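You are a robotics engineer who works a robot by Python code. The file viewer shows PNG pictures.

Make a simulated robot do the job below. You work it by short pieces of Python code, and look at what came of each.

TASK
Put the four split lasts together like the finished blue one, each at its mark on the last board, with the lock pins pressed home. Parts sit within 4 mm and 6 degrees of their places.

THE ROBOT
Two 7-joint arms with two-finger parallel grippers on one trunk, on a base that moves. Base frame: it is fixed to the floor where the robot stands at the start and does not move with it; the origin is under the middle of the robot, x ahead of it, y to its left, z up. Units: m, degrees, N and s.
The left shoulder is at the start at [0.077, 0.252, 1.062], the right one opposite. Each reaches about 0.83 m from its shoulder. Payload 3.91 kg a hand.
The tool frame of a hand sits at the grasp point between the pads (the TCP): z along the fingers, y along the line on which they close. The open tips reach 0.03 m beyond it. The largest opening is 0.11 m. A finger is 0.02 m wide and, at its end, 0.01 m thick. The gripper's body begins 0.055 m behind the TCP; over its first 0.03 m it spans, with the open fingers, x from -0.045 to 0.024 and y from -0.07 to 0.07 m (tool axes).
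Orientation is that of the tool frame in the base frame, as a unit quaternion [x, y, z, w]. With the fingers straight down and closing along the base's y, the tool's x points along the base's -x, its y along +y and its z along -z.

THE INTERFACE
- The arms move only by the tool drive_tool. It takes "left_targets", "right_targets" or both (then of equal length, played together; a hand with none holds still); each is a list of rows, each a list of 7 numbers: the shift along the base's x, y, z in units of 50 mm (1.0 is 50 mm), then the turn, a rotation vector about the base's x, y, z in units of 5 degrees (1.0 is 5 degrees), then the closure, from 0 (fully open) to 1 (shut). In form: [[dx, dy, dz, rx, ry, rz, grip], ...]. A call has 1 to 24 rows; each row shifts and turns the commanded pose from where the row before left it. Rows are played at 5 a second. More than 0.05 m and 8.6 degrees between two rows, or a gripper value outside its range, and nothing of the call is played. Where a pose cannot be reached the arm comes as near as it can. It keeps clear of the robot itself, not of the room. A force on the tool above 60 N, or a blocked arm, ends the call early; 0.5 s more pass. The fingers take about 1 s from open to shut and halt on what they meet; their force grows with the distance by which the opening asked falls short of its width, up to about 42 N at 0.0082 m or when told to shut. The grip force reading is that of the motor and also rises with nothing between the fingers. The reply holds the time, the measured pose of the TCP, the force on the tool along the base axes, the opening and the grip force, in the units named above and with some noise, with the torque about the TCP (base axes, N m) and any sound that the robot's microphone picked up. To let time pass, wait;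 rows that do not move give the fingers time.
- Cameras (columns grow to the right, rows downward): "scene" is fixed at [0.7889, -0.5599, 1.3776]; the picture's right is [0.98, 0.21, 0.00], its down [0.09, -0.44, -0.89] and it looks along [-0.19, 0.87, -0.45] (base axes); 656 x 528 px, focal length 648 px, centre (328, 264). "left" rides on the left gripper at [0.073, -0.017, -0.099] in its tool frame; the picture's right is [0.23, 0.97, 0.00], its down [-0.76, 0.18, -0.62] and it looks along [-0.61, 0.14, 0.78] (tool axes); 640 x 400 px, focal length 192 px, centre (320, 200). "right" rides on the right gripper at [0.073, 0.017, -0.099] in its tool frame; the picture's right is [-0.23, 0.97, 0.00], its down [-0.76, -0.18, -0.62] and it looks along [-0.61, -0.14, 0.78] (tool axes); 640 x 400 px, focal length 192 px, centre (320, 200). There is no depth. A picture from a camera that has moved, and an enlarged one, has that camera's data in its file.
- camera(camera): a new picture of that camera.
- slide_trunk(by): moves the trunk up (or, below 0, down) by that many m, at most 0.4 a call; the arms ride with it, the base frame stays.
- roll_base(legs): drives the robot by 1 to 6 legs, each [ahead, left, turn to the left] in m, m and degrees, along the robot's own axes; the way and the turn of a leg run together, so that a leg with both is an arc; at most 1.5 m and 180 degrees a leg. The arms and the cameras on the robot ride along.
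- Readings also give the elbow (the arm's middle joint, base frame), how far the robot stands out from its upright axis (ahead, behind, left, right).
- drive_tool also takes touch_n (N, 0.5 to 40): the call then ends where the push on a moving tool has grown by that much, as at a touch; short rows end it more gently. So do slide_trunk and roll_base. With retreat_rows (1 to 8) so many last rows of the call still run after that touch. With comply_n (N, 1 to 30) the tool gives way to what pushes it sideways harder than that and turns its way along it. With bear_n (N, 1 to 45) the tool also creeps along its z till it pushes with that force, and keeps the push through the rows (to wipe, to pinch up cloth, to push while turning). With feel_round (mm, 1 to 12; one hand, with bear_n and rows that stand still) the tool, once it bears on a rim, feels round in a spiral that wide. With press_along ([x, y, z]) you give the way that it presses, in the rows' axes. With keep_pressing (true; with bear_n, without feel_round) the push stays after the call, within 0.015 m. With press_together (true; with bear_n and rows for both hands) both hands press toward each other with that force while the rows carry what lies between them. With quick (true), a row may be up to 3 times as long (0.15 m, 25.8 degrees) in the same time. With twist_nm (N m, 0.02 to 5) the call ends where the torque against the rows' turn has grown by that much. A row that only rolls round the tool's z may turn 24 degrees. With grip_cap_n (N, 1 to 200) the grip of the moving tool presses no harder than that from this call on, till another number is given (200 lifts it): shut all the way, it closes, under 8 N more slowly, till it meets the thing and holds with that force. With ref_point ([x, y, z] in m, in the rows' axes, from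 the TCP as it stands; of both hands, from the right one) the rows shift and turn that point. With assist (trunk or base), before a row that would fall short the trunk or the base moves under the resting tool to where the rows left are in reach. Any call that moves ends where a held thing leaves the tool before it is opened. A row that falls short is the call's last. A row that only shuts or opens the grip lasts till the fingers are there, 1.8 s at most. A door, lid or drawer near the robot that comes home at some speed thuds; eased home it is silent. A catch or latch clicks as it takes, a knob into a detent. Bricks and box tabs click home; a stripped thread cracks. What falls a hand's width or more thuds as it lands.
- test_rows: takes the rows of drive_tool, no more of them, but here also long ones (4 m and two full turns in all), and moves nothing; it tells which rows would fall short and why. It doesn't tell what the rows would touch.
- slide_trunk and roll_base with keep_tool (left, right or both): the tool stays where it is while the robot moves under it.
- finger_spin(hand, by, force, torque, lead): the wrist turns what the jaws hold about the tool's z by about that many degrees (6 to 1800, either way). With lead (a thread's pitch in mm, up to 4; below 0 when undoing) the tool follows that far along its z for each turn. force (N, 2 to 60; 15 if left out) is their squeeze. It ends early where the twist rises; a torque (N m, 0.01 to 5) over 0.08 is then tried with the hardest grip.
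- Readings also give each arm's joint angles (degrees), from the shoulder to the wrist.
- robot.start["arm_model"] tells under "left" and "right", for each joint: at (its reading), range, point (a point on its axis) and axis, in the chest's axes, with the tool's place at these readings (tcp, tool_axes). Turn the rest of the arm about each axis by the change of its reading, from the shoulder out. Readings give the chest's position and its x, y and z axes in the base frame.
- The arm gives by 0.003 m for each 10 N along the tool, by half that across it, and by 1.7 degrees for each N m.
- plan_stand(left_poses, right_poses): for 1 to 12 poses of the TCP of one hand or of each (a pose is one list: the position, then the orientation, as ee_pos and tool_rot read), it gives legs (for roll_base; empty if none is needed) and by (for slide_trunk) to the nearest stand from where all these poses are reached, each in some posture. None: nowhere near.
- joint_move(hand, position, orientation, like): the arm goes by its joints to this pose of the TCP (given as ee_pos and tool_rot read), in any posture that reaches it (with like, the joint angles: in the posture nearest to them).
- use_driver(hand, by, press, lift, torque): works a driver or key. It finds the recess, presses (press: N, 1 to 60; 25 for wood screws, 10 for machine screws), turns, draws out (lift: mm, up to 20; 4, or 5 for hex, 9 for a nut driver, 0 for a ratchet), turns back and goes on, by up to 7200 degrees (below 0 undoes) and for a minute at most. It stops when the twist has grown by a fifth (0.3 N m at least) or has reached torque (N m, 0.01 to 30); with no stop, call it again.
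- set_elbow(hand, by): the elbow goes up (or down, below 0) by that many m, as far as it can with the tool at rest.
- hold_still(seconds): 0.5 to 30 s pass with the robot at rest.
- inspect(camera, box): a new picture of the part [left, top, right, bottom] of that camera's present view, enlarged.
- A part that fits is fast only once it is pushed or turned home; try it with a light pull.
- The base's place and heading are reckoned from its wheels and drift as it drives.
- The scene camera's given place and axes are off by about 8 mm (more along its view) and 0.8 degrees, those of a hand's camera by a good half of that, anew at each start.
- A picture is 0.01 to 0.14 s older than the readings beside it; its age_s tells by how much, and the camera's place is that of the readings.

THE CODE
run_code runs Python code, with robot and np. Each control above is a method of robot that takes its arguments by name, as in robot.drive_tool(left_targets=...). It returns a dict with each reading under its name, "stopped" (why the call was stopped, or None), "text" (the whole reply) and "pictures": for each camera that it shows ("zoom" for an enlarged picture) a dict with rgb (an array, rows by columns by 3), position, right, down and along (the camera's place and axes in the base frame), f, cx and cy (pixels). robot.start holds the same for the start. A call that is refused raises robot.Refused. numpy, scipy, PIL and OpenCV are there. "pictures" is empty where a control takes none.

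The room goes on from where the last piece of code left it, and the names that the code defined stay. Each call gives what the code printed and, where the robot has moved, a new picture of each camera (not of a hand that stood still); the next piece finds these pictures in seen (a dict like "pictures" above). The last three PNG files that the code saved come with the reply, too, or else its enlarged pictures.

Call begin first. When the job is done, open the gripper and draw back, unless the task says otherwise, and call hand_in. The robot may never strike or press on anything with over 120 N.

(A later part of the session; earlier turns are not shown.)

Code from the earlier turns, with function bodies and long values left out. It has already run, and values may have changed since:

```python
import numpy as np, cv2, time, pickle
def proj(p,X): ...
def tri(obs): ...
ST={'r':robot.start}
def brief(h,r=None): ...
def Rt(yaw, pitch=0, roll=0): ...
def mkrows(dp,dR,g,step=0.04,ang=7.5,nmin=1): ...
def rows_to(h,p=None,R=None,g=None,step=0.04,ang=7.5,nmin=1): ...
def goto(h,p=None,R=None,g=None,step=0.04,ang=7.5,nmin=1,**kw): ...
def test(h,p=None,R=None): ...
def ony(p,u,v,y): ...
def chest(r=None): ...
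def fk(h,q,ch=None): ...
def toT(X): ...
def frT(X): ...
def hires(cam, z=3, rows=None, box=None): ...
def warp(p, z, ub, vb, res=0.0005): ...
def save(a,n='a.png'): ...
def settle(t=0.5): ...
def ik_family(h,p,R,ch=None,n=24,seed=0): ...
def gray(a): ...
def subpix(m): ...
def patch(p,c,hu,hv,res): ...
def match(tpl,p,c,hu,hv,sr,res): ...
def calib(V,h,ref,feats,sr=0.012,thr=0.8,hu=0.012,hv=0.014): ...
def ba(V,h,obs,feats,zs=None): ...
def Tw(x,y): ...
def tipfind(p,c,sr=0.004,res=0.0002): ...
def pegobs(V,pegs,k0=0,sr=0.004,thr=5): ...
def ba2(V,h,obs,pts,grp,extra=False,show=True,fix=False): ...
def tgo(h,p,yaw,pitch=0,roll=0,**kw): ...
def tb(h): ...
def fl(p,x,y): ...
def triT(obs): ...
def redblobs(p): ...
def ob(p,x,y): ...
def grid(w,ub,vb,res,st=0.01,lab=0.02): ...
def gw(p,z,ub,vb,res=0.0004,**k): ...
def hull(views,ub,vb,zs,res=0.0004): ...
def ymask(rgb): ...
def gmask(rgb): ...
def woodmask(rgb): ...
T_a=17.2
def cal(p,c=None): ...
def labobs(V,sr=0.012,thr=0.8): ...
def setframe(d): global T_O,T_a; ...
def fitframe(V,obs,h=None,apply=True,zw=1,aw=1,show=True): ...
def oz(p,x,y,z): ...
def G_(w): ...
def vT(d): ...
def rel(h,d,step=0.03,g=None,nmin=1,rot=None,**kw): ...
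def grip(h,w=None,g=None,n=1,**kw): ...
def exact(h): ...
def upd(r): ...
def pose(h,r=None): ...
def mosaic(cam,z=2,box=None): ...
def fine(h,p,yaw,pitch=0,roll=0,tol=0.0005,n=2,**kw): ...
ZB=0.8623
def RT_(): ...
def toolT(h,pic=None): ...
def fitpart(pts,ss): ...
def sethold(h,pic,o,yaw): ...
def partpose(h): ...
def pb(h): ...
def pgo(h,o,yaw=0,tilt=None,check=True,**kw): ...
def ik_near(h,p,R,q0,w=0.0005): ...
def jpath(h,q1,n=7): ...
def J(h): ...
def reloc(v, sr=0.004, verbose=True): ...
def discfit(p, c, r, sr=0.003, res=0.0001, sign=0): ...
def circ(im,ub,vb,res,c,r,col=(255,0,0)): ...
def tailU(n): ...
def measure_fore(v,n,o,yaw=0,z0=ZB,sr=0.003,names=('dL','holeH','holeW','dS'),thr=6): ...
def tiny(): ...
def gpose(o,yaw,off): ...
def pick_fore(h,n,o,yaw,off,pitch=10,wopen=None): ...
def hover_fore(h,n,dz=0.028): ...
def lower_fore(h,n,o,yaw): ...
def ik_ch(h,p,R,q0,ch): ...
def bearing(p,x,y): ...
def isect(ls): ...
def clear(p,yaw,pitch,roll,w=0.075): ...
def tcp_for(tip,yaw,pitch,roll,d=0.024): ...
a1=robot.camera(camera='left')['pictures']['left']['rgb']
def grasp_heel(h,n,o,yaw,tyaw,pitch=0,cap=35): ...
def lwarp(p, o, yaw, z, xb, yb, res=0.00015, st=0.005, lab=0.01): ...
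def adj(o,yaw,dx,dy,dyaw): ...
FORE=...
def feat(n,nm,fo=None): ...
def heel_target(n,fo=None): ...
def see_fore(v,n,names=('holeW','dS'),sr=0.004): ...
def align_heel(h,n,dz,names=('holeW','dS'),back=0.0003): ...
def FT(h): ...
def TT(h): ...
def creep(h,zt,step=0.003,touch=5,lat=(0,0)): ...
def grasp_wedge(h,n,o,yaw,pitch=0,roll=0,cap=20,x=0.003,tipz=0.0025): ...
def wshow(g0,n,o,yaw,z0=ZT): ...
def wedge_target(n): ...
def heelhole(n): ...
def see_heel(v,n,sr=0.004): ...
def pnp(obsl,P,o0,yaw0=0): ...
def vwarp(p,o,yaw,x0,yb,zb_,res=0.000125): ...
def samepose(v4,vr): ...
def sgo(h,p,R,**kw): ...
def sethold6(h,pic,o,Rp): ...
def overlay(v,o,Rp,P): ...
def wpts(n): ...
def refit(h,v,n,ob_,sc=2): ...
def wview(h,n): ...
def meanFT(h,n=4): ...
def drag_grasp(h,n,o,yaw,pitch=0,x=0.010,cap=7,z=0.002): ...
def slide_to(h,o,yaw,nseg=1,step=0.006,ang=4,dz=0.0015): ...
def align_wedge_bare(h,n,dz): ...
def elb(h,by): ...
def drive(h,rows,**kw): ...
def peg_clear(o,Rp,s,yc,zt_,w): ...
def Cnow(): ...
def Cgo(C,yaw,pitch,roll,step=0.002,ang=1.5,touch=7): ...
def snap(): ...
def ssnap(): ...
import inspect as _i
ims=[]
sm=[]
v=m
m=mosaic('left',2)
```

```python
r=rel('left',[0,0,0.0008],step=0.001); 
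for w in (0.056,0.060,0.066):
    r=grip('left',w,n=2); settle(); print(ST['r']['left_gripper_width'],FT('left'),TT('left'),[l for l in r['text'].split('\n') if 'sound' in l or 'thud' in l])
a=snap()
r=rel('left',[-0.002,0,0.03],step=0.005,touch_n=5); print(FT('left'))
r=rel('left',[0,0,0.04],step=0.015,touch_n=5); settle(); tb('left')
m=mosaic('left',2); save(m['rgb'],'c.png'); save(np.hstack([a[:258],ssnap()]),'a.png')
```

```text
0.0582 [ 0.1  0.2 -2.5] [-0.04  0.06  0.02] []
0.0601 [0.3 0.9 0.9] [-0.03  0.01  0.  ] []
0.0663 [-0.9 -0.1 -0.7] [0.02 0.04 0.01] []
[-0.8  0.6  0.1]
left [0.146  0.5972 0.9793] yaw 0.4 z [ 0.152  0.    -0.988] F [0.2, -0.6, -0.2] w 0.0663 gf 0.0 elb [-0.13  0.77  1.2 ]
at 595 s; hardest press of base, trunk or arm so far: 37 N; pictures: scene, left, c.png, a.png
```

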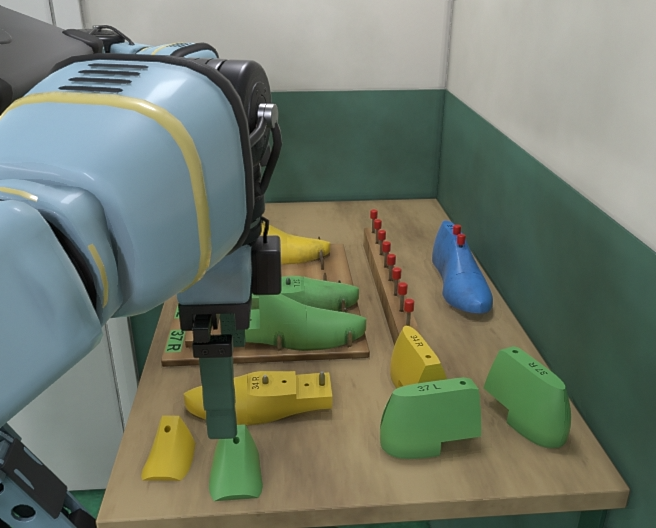

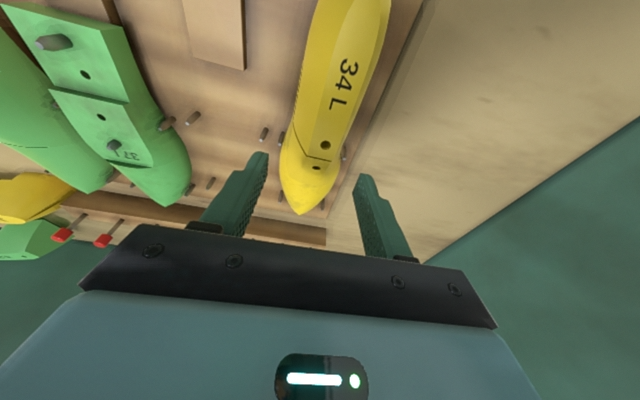

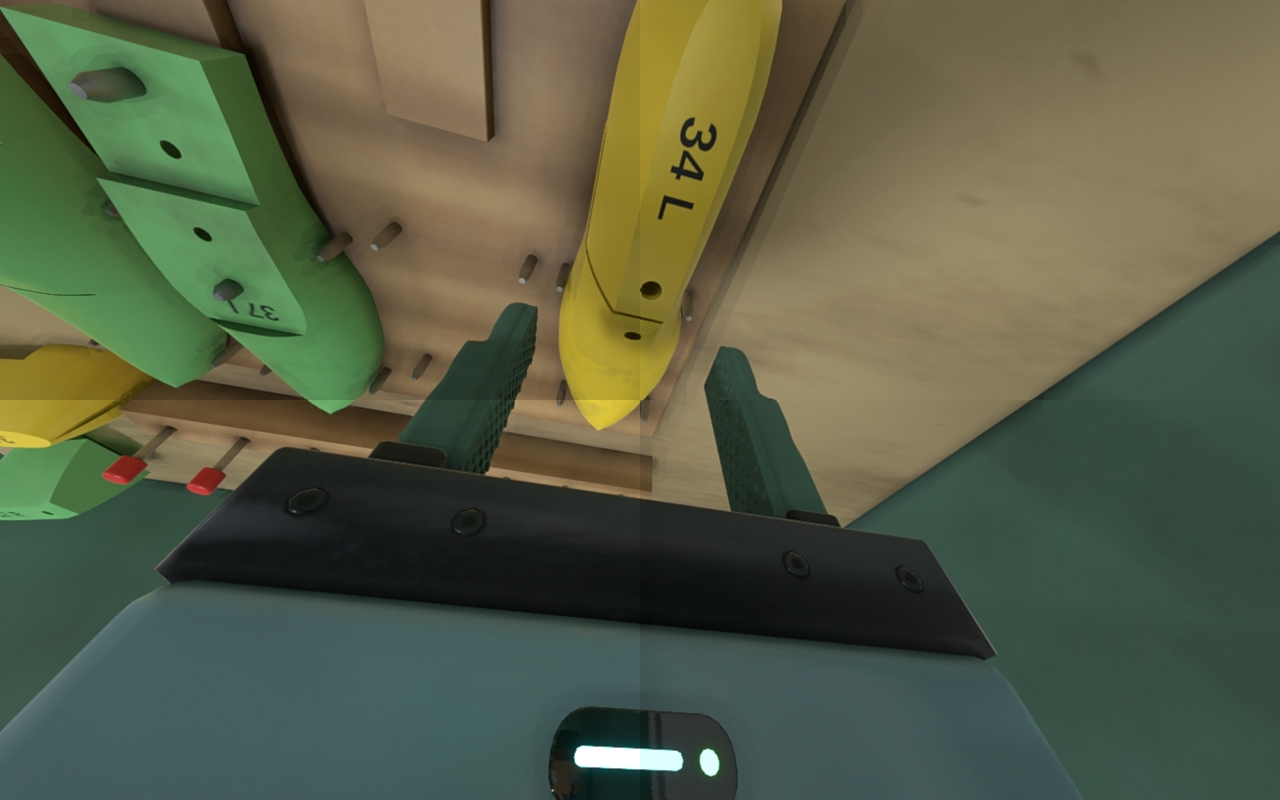

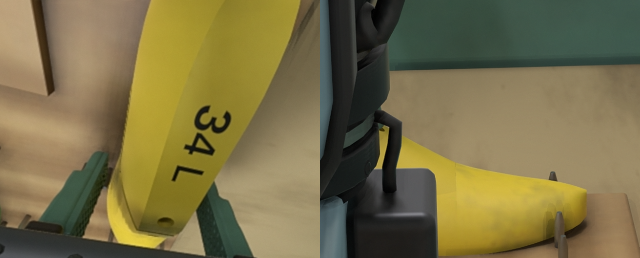

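```python
r=tgo('left',[0.205,0.615,0.985],0,0,step=0.02,touch_n=5); settle()
v2=mosaic('left',2); vr=reloc(v2)
v4=samepose(mosaic('left',5,box=[296,20,424,100]),vr)
save(v2['rgb'],'c.png')
Xh=discfit(vr,np.array([0.128,0.600,0.9395]),0.0038,sr=0.005); Xw=discfit(vr,np.array([0.156,0.600,0.9297]),0.0031,sr=0.005)
print(Xh,Xw, toT(vr['position']))
```

```text
left [0.2059 0.6149 0.984 ] yaw 0.1 z [-0.003  0.003 -1.   ] F [-0.2, 0.2, -0.7] w 0.0663 gf 0.0 elb [-0.07  0.76  1.17] 
reloc n 7 [1.1 0.  0.2] [ 0.2   0.25 -0.14] rms 0.16
(array([0.1263, 0.6008, 0.9395]), np.float64(15.410059155071743), np.float64(0.0038), array([637.3454,  76.4047])) (array([0.1558, 0.6004, 0.9297]), np.float64(11.909772581602967), np.float64(0.0034720000000000003), array([616.5589, 186.4969])) [0.1301 0.6008 1.0782]
at 598 s; hardest press of base, trunk or arm so far: 37 N; pictures: scene, left, c.png
```

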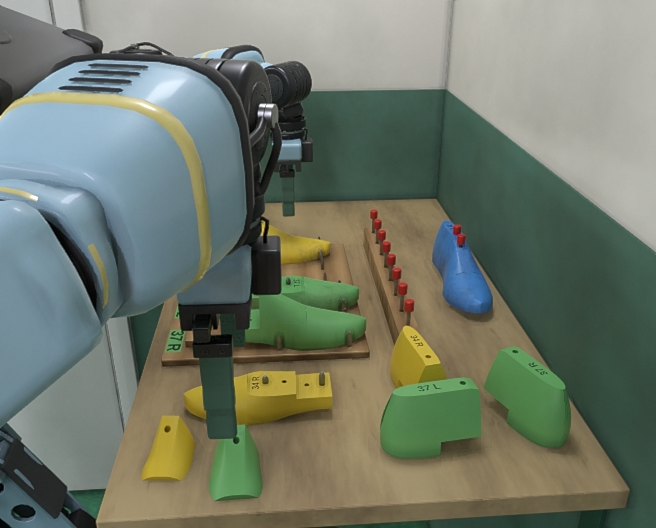

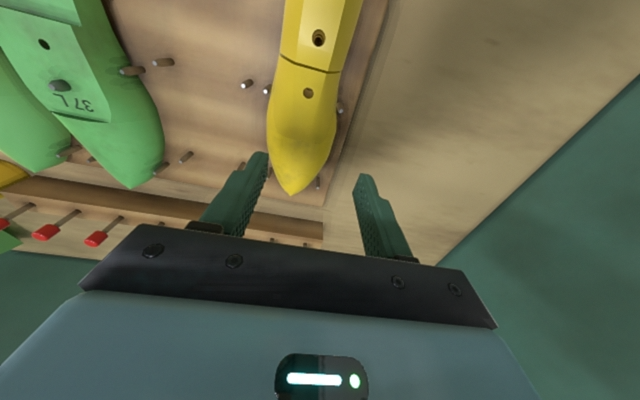

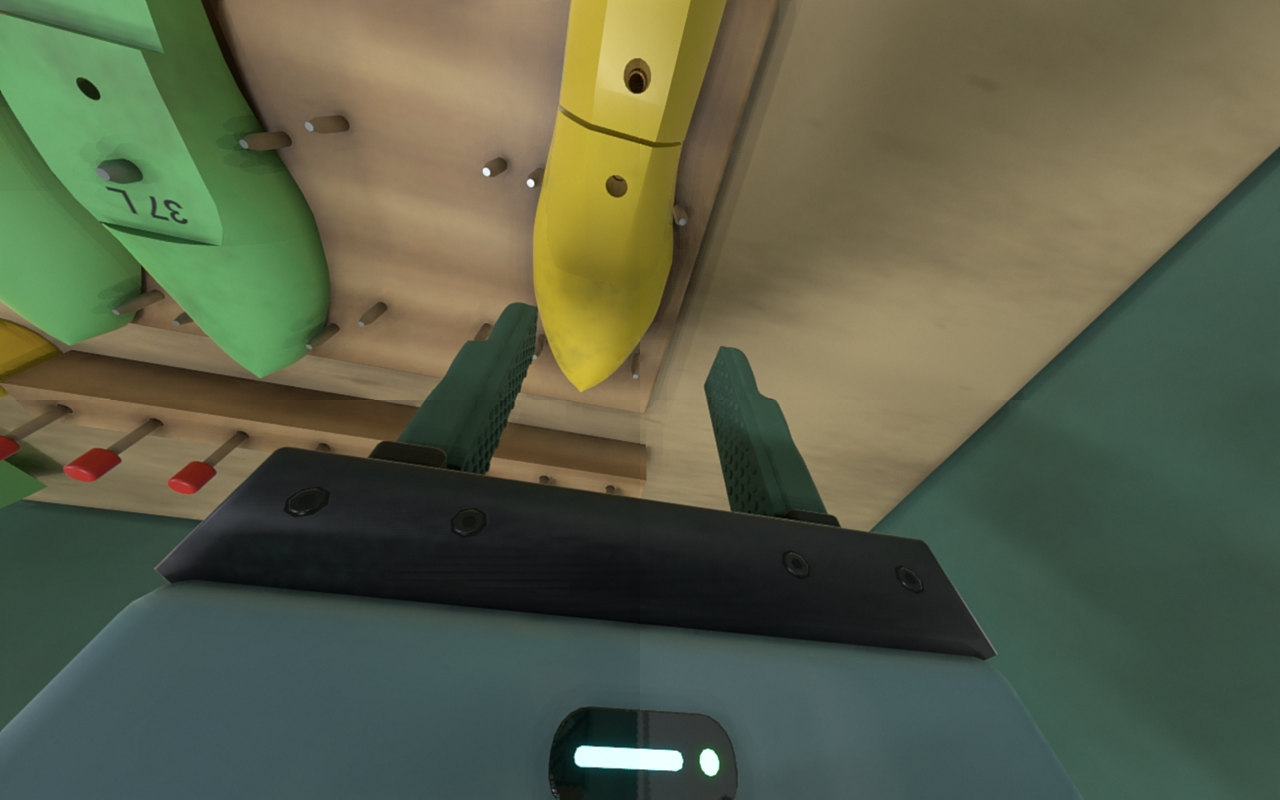

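```python
save(v4['rgb'],'a.png')
save(np.hstack([lwarp(v4,(0.1263,0.6008),0,z,[-0.012,0.04],[-0.02,0.02],0.0001) for z in (0.9395,0.9297,ZB+0.0279)]),'b.png')
```

```text
at 598 s; hardest press of base, trunk or arm so far: 37 N; pictures: a.png, b.png
```

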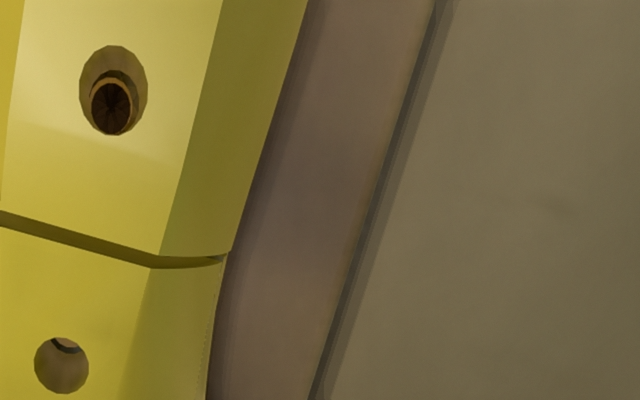

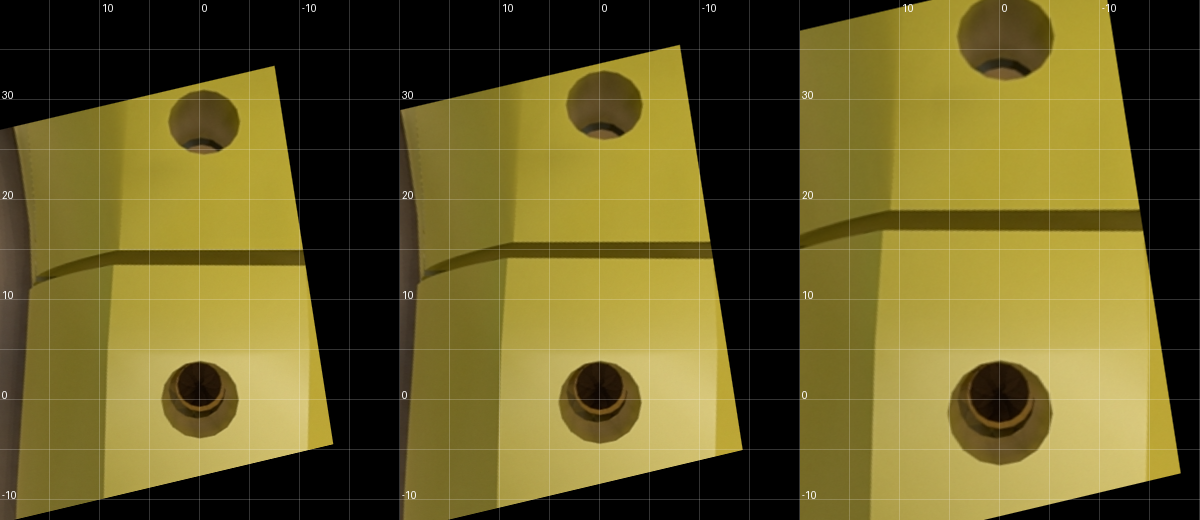

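```python
r=tgo('left',[0.125,0.615,0.990],0,0,step=0.02,touch_n=5); settle()
v2=mosaic('left',2); vr=reloc(v2); print(toT(vr['position']))
save(v2['rgb'],'c.png')
save(np.hstack([gw(vr,z,[0.03,0.13],[0.56,0.64],0.0002) for z in (0.8737,0.895,0.9395)]),'b.png')
```

```text
left [0.1247 0.6141 0.99  ] yaw 0.0 z [ 0.001  0.003 -1.   ] F [0.0, 0.3, 0.2] w 0.0663 gf 0.1 elb [-0.14  0.78  1.2 ] 
reloc n 6 [0.3 0.5 0.3] [ 0.18  0.19 -0.01] rms 0.13
[0.048  0.6008 1.0839]
at 602 s; hardest press of base, trunk or arm so far: 37 N; pictures: scene, left, c.png, b.png
```

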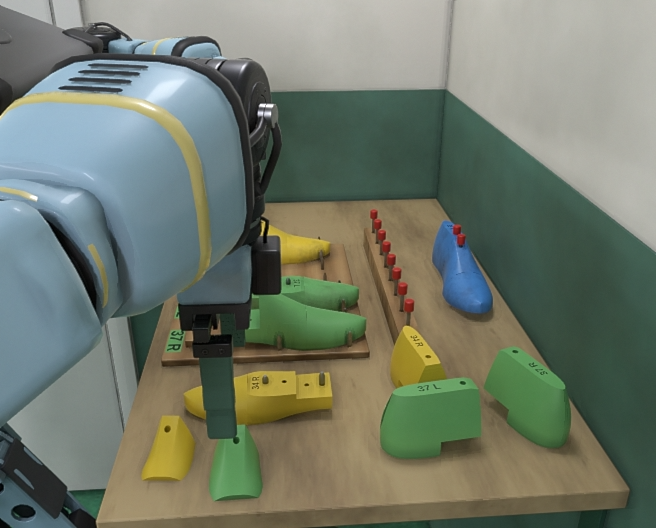

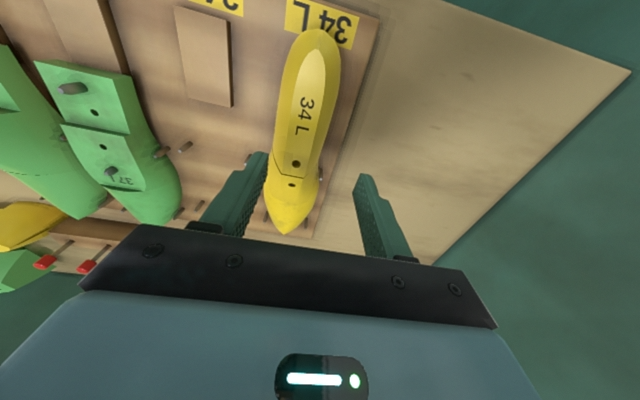

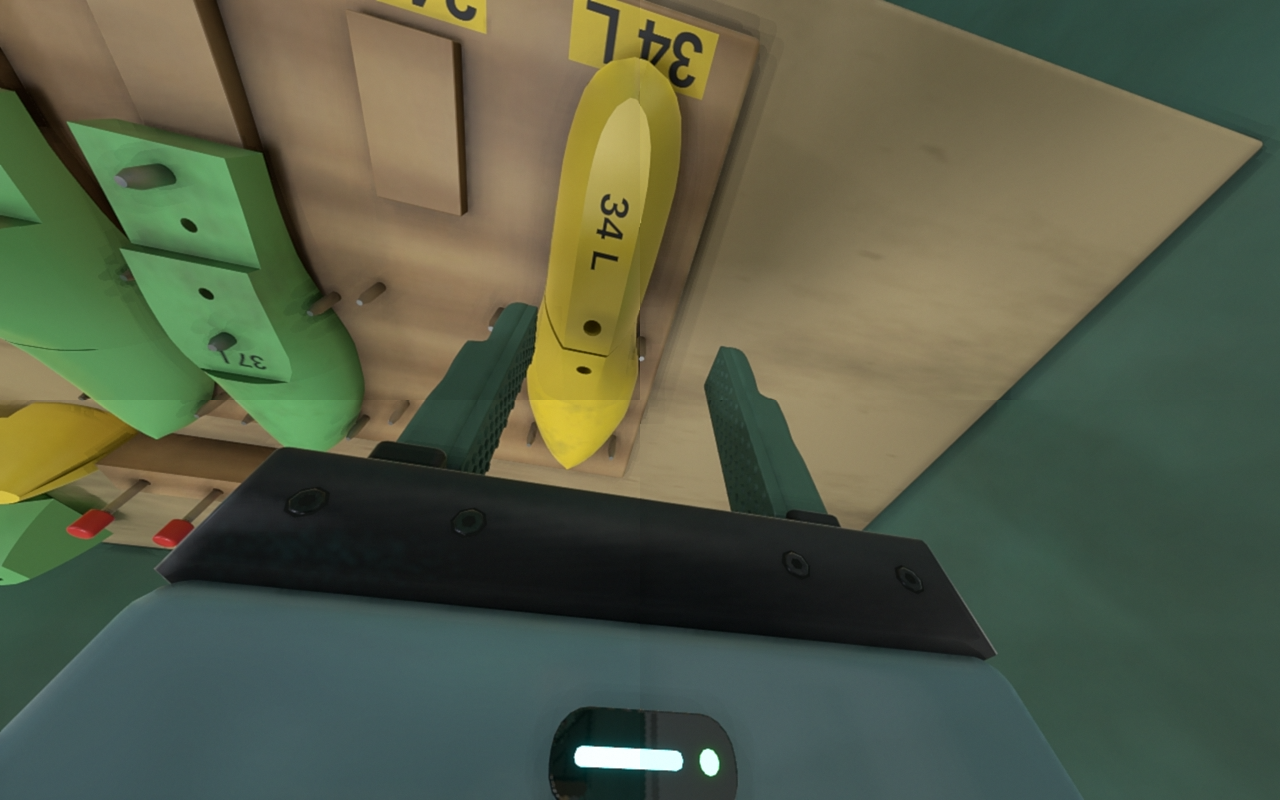

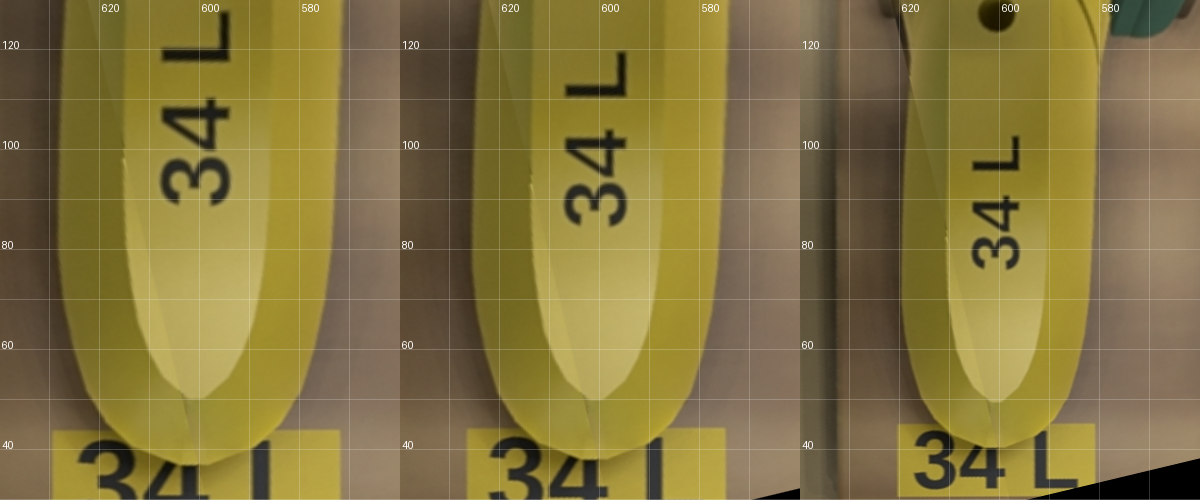

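```python
grip('left',0.002,n=2,grip_cap_n=10)
r=tgo('left',[0.018,0.601,0.985],0,0,step=0.02,touch_n=5)
print(J('left'))
r=tgo('left',[0.018,0.601,0.917],0,0,step=0.005,touch_n=4); settle(); tb('left')
a0=snap()
if not r['stopped']:
    for u in (0.025,0.028,0.031,0.033,0.0348):
        r=goto('left',frT([u,0.601,0.917]),Rt(T_a),step=0.001,touch_n=9); settle(); print(toT(pose('left')[0]),FT('left'))
        if r['stopped']: break
a1=snap(); save(np.hstack([a0,a1]),'a.png')
```

```text
NOT MOVED [0.018, 0.601, 0.985] left hand would fall short: row 3 (row 3: joint 4 at its end (1 is at the shoulder); short by 0.031 m and 0.0 degrees; the last pose is in reach with the trunk moved by 0.05 m; with assist the robot looks for a place from which the rows are in reach)
[82.5, 94.5, -64.5, 130.8, 89.3, -86.2, 37.2]
NOT MOVED [0.018, 0.601, 0.917] left hand would fall short: row 3 (row 3: joint 4 at its end (1 is at the shoulder); short by 0.022 m and 0.0 degrees; the last pose is in reach with the trunk moved by 0.05 m; with assist the robot looks for a place from which the rows are in reach)
left [0.1243 0.6141 0.9899] yaw 0.0 z [ 0.     0.004 -1.   ] F [-0.4, 0.8, 0.4] w 0.0001 gf 31.9 elb [-0.14  0.78  1.2 ] 
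Traceback (most recent call last):
  File "code142", line 6, in <module>
    if not r['stopped']:
           ~^^^^^^^^^^^
TypeError: 'NoneType' object is not subscriptable
at 607 s; hardest press of base, trunk or arm so far: 37 N; pictures: scene, left
```

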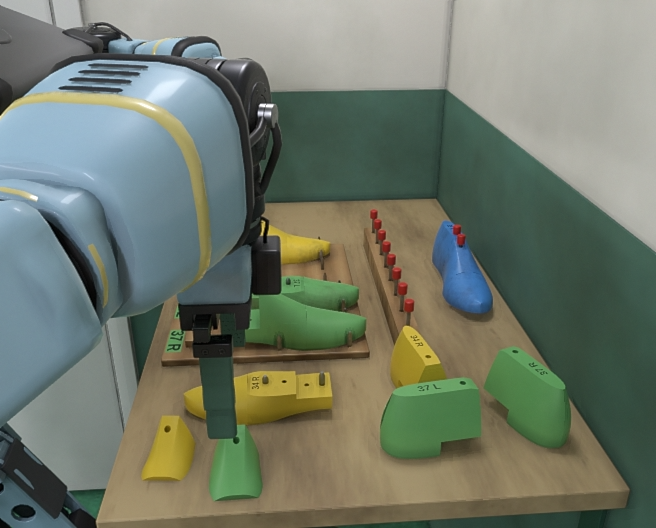

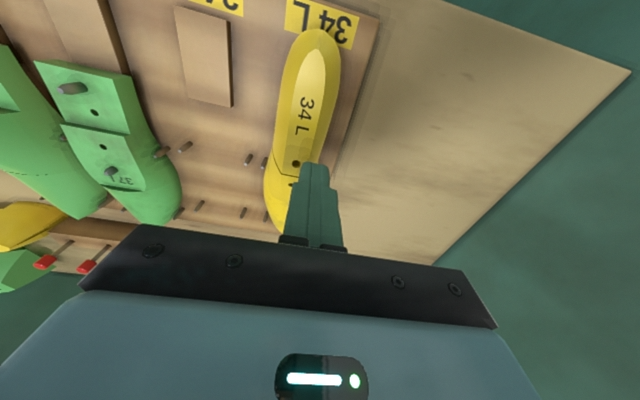

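```python
print(test('left',frT([0.092,0.6012,0.985]),Rt(T_a,5)), test('left',frT([0.092,0.6012,0.922]),Rt(T_a,5)))
grip('left',0.07,n=2)
r=tgo('left',[0.095,0.6012,0.985],0,5,step=0.02,touch_n=5)
if r is not None:
    r=tgo('left',[0.095,0.6012,0.924],0,5,step=0.005,touch_n=4); settle(); tb('left')
    a0=snap(); save(a0,'a.png')
```

```text
every row is in reach every row is in reach
left [0.0957 0.6021 0.9855] yaw 0.1 z [-0.087 -0.005 -0.996] F [-0.5, -0.1, 0.0] w 0.0697 gf 0.2 elb [-0.14  0.78  1.2 ] 
left [0.0951 0.6003 0.9251] yaw 0.0 z [-0.087  0.002 -0.996] F [0.0, 0.7, -0.3] w 0.0697 gf 0.1 elb [-0.13  0.78  1.19] 
left [0.0952 0.6007 0.925 ] yaw 0.1 z [-0.088  0.003 -0.996] F [-0.1, 0.4, -0.1] w 0.0697 gf 0.0 elb [-0.13  0.78  1.19]
at 614 s; hardest press of base, trunk or arm so far: 37 N; pictures: scene, left, a.png
```

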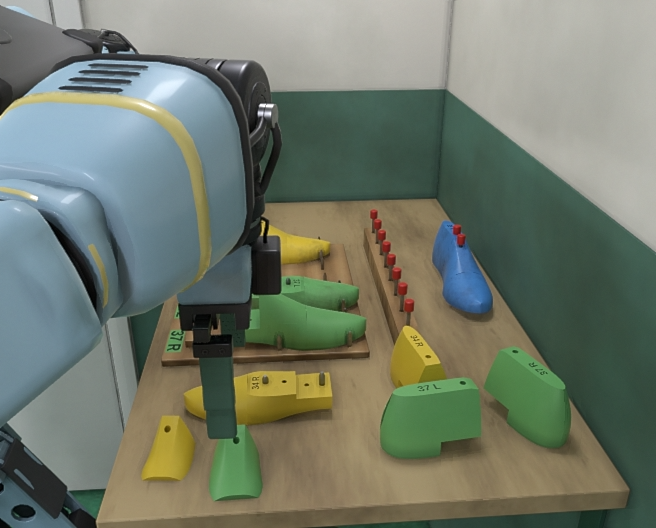

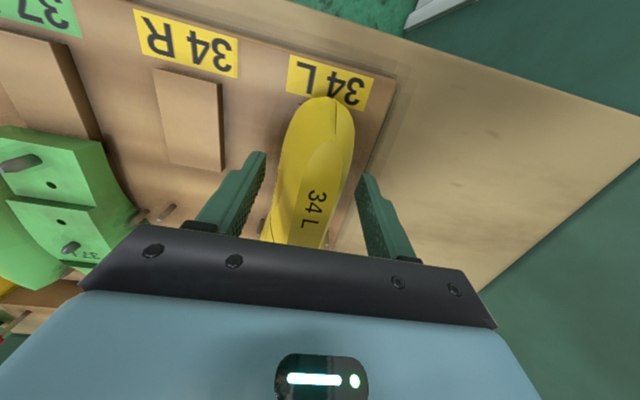

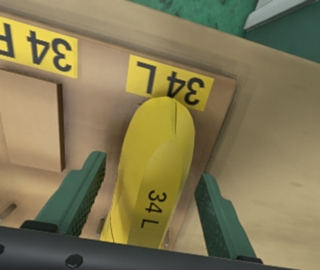

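```python
vref=vr
c0=np.array([0.089,0.601,0.9395]); TL=patch(cal(vref),c0,0.012,0.006,0.00025)
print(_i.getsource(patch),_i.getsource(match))
grip('left',g=1.0,grip_cap_n=15); grip('left',g=1.0,n=3); settle(); tb('left')
v=reloc(mosaic('left',2)); 
print(match(TL,cal(v),c0,0.012,0.006,0.008,0.00025))
p0=toT(pose('left')[0])
r=rel('left',[0.006,0,0],step=0.001,touch_n=10); settle(); print(toT(pose('left')[0])-p0,FT('left'))
v=reloc(mosaic('left',2)); 
print(match(TL,cal(v),c0,0.012,0.006,0.010,0.00025)); save(v['rgb'],'a.png')
```

```text
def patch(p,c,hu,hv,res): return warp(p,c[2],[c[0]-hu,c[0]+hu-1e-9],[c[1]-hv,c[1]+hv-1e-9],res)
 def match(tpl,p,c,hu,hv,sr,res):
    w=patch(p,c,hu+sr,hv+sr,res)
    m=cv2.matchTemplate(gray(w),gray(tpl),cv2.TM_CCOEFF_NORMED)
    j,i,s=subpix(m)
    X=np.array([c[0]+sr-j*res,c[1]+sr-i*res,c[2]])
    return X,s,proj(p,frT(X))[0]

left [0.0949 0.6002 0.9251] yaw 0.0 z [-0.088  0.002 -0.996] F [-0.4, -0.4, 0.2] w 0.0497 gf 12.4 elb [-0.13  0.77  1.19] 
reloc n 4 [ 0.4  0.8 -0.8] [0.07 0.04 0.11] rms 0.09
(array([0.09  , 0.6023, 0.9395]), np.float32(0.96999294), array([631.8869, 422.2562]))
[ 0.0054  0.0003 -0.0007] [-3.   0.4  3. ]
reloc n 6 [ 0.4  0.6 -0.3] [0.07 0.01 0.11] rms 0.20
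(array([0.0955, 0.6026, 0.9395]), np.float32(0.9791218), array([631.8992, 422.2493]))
at 619 s; hardest press of base, trunk or arm so far: 37 N; pictures: scene, left, a.png
```

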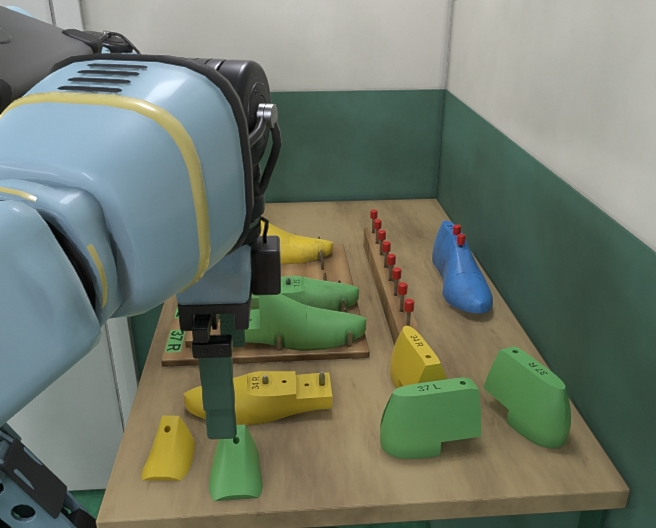

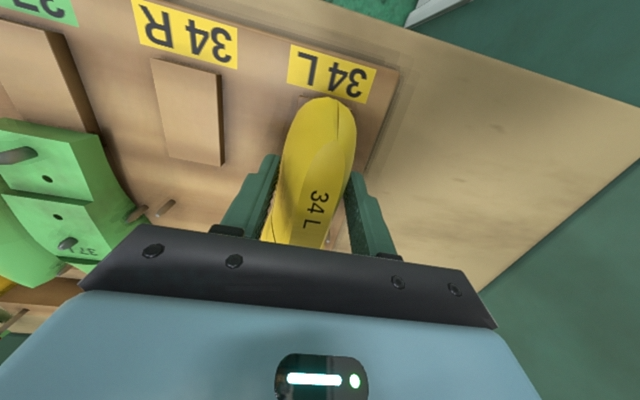

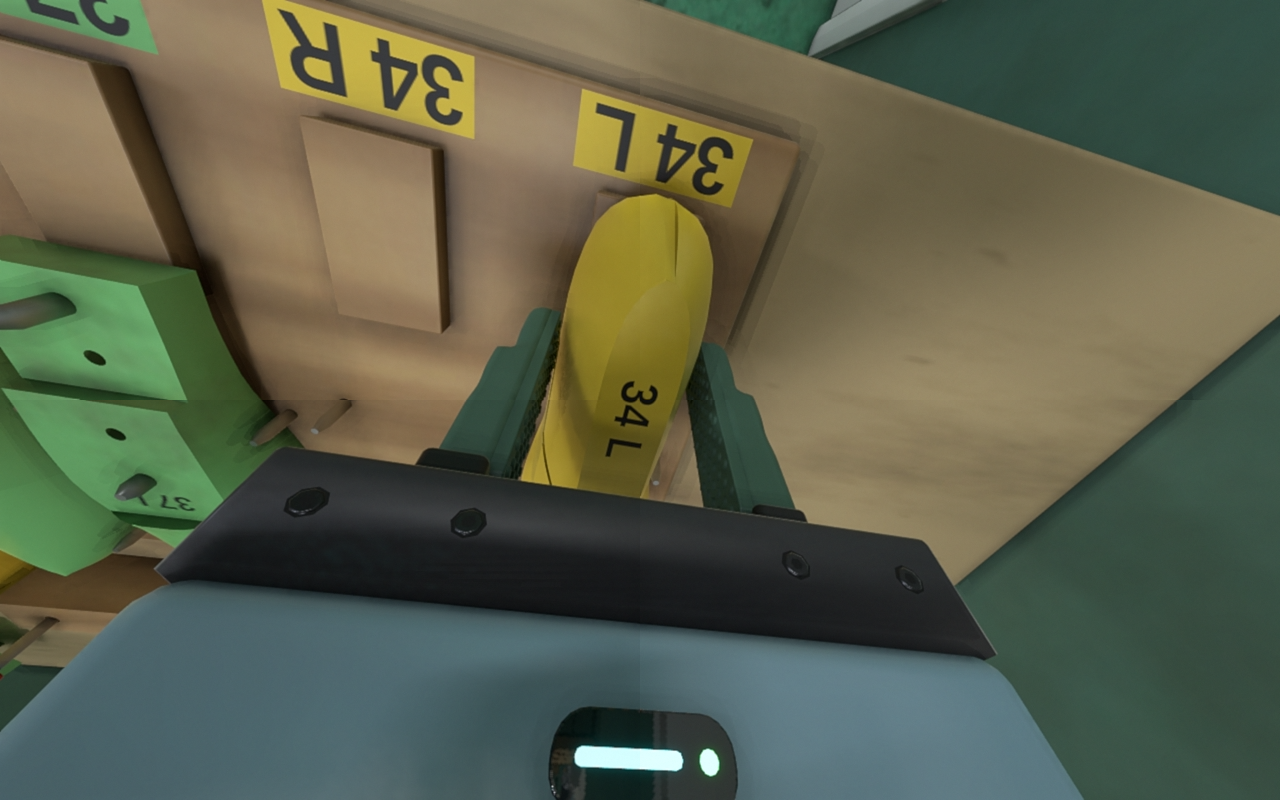

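```python
r=rel('left',[0.0008,-0.0013,0.0005],step=0.001,touch_n=10); settle(); print(FT('left'))
v=reloc(mosaic('left',2)); print(match(TL,cal(v),c0,0.012,0.006,0.010,0.00025))
grip('left',0.056,n=2); grip('left',0.07,n=1)
rel('left',[0,0,0.062],step=0.012,touch_n=4)
r=tgo('left',[0.211,0.615,0.985],0,0,step=0.02,touch_n=5); settle()
v2=mosaic('left',2); vr=reloc(v2)
v4=samepose(mosaic('left',5,box=[256,20,384,100]),vr)
Xh=discfit(v4,np.array([0.1331,0.6009,0.9395]),0.0038,sr=0.005); Xw=discfit(vr,np.array([0.1613,0.6009,0.9297]),0.0034,sr=0.005)
print(Xh,Xw, toT(vr['position']))
save(gw(vr,0.885,[0.10,0.31],[0.54,0.66],0.0003),'c.png')
save(np.hstack([lwarp(v4,(0.1331,0.6009),0,z,[-0.012,0.04],[-0.02,0.02],0.0001) for z in (0.9395,ZB+0.0279)]),'b.png')
```

```text
[-0.8  0.4  0.4]
reloc n 6 [ 0.7  1.1 -0.4] [ 0.05 -0.01  0.11] rms 0.20
(array([0.0973, 0.6011, 0.9395]), np.float32(0.9682056), array([631.9033, 422.12  ]))
left [0.2122 0.6146 0.9856] yaw -0.1 z [-0.006 -0.001 -1.   ] F [-0.5, -0.1, -0.2] w 0.0701 gf 0.0 elb [-0.06  0.76  1.16] 
reloc n 7 [1.6 0.6 0.7] [ 0.19  0.25 -0.07] rms 0.17
(array([0.1337, 0.6007, 0.9395]), np.float64(16.616382222983702), np.float64(0.0038), array([301.9614, 104.1184])) (array([0.1623, 0.6009, 0.9297]), np.float64(11.29237850066987), np.float64(0.003604), array([615.8118, 186.7494])) [0.1366 0.6021 1.0805]
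at 630 s; hardest press of base, trunk or arm so far: 37 N; pictures: scene, left, c.png, b.png
```

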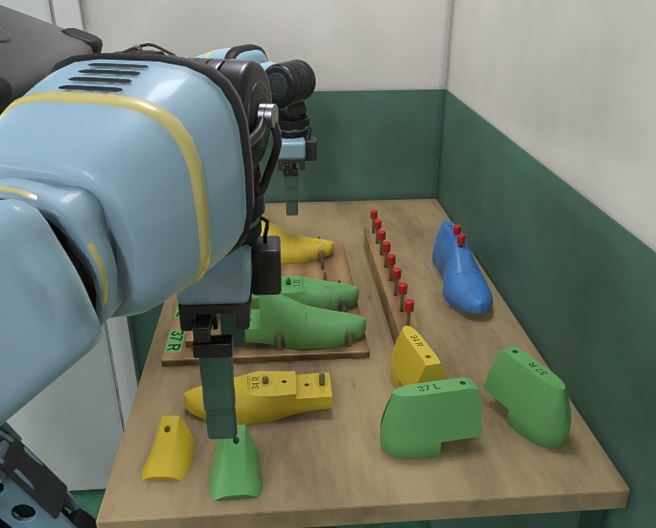

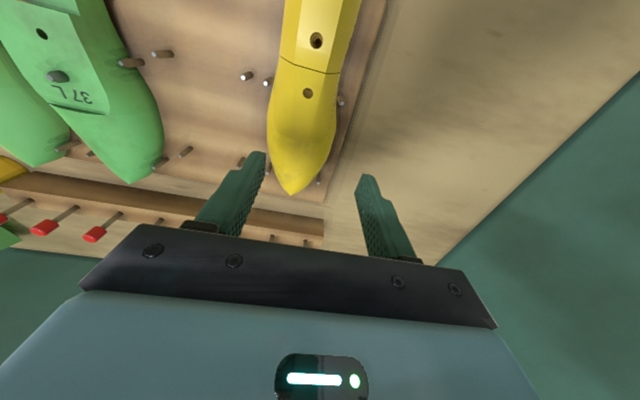

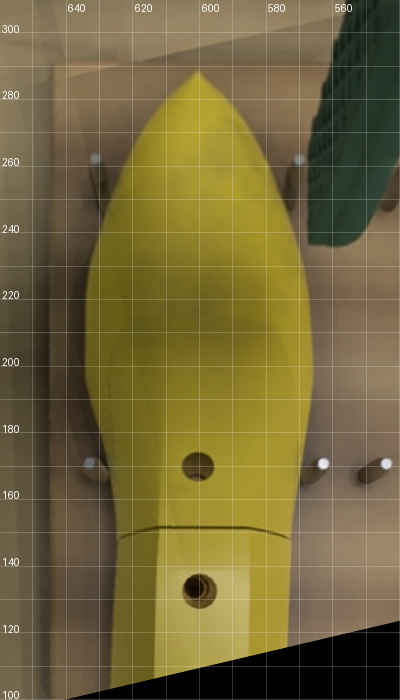

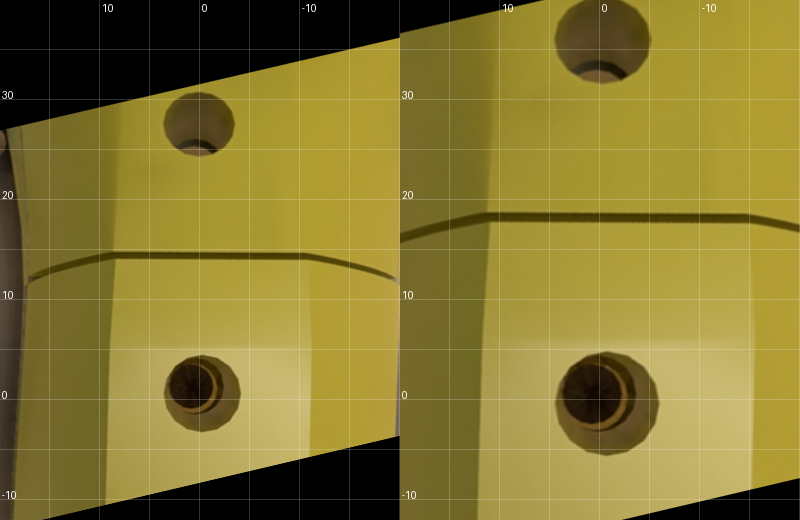

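```python
FORE['34L']=(np.array([0.1035,0.6008]),0.0)
grip('left',0.11,n=1)
r=tgo('left',[0.30,0.55,1.00],0,-15,step=0.03,touch_n=5); settle()
P1=mosaic('left',2); save(P1['rgb'],'a.png')
P1z=mosaic('left',4,box=[160,100,480,300]); save(P1z['rgb'],'b.png')
a=robot.inspect(camera='scene',box=[340,195,510,335])['pictures']['zoom']; save(a['rgb'],'c.png')
```

```text
left [0.2999 0.5502 1.0017] yaw 0.1 z [ 0.261  0.005 -0.965] F [0.2, 1.2, -0.1] w 0.1101 gf 0.0 elb [0.01 0.73 1.15]
at 636 s; hardest press of base, trunk or arm so far: 37 N; pictures: scene, left, a.png, b.png, c.png
```

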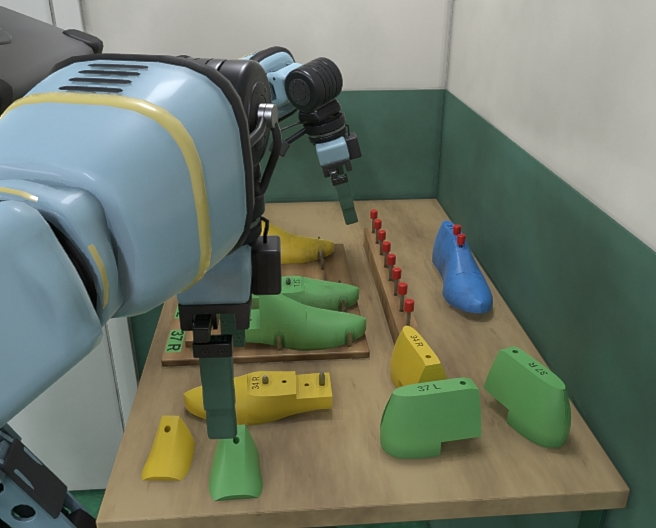

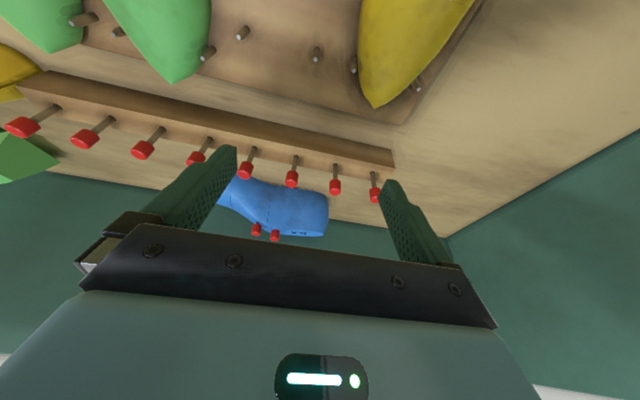

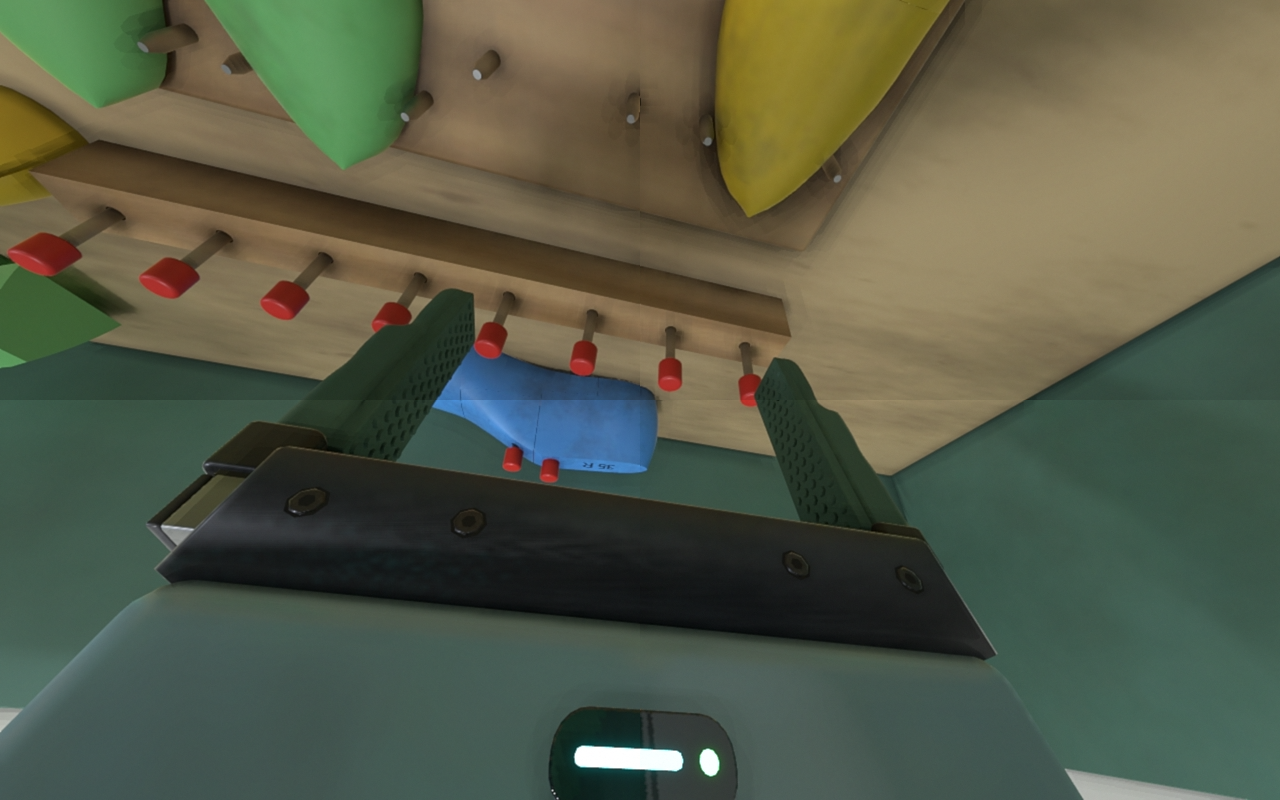

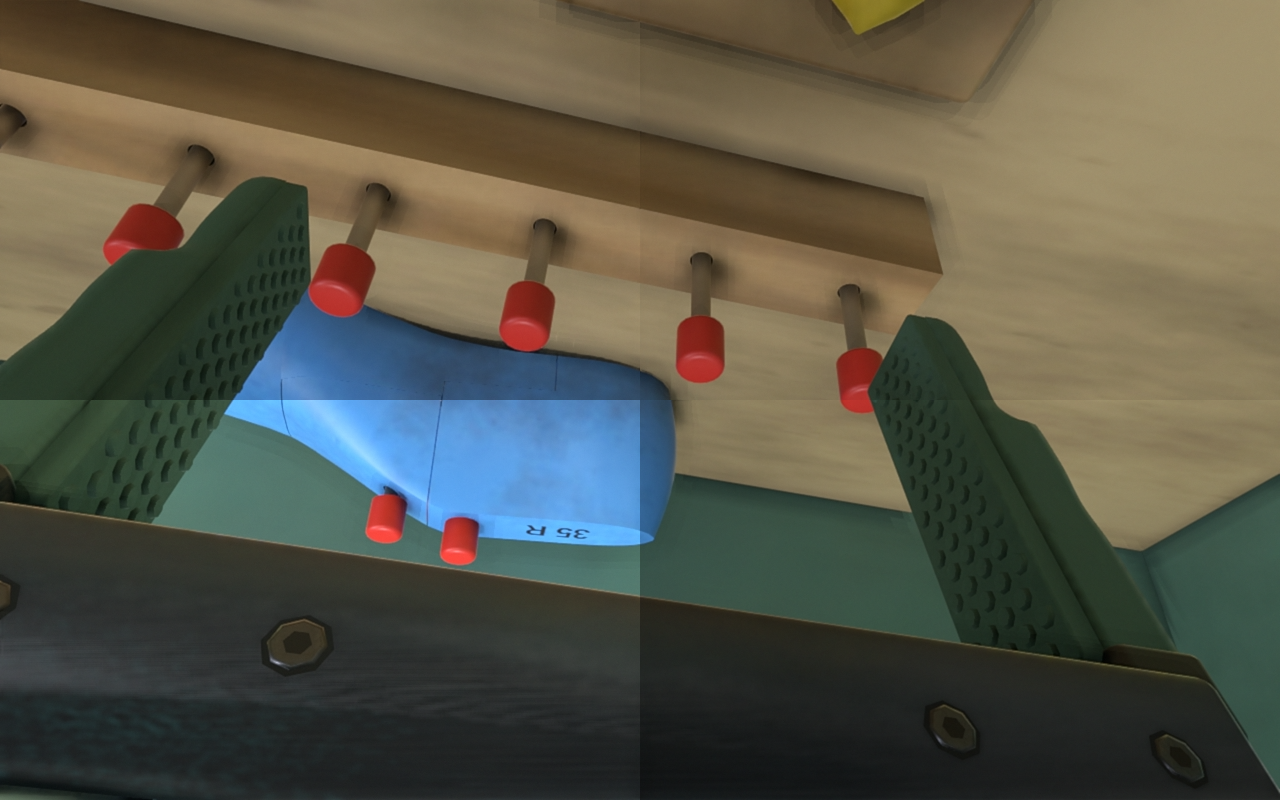

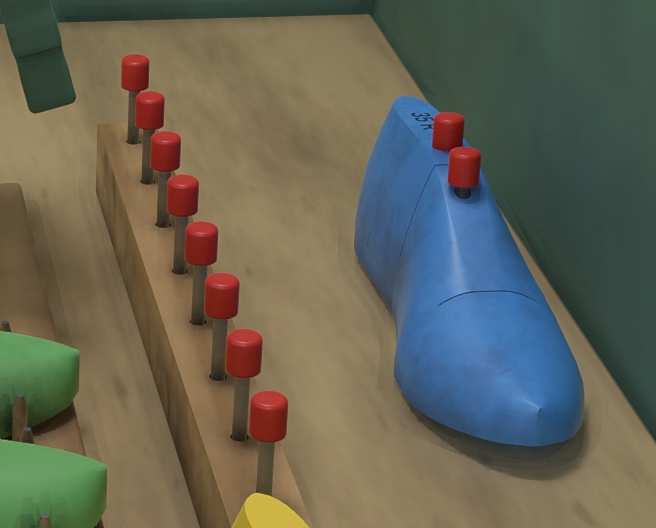

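```python
r=tgo('left',[0.36,0.40,1.00],0,-5,step=0.03,touch_n=5); settle()
P2=mosaic('left',2); save(P2['rgb'],'a.png')
P1r=reloc(P1); P2r=reloc(P2)
b1=sorted(redblobs(P1),key=lambda b:b[0][0]); b2=sorted(redblobs(P2),key=lambda b:b[0][0])
for b in b1: print(b[0].round(1),b[1][4],oz(P1r,*b[0],0.922))
for b in b2: print(b[0].round(1),b[1][4],oz(P2r,*b[0],0.922))
```

```text
left [0.3598 0.3981 0.9983] yaw -0.1 z [ 0.094 -0.002 -0.996] F [0.1, 0.1, 0.7] w 0.1101 gf 0.1 elb [0.13 0.62 1.13] 
reloc n 5 [ 1.   0.7 -1.2] [ 0.13  0.01 -0.31] rms 0.14
reloc n 5 [ 0.1  1.4 -0.7] [-0.18 -0.06 -0.39] rms 0.26
[ 45.4 254.4] 1875 [0.368  0.2787 0.922 ]
[169.7 278.2] 1495 [0.3683 0.3292 0.922 ]
[285.  300.6] 1180 [0.3688 0.3801 0.922 ]
[391.8 316. ] 632 [0.3653 0.4322 0.922 ]
[491.  340.2] 785 [0.3696 0.4823 0.922 ]
[512.9 459.7] 329 [0.5155 0.4882 0.922 ]
[549.6 471.1] 305 [0.5279 0.5197 0.922 ]
[583.5 358.5] 702 [0.3704 0.5338 0.922 ]
[670.1 374.7] 633 [0.3705 0.5856 0.922 ]
[748.8 389.1] 476 [0.3701 0.6356 0.922 ]
[357.6 243.3] 1586 [0.3673 0.2805 0.922 ]
[482.  270.6] 1192 [0.3673 0.3321 0.922 ]
[596.1 295.9] 981 [0.3674 0.3835 0.922 ]
[701.7 318.9] 926 [0.3674 0.4351 0.922 ]
[719.4 493.7] 439 [0.5093 0.4991 0.922 ]
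[760.3 505.1] 393 [0.5161 0.5356 0.922 ]
[799.1 340.6] 947 [0.3676 0.4867 0.922 ]
[889.6 360.6] 987 [0.3678 0.5382 0.922 ]
[973.6 379.4] 1028 [0.368  0.5899 0.922 ]
[1052.   396.9] 1061 [0.3682 0.6415 0.922 ]
at 643 s; hardest press of base, trunk or arm so far: 37 N; pictures: scene, left, a.png
```

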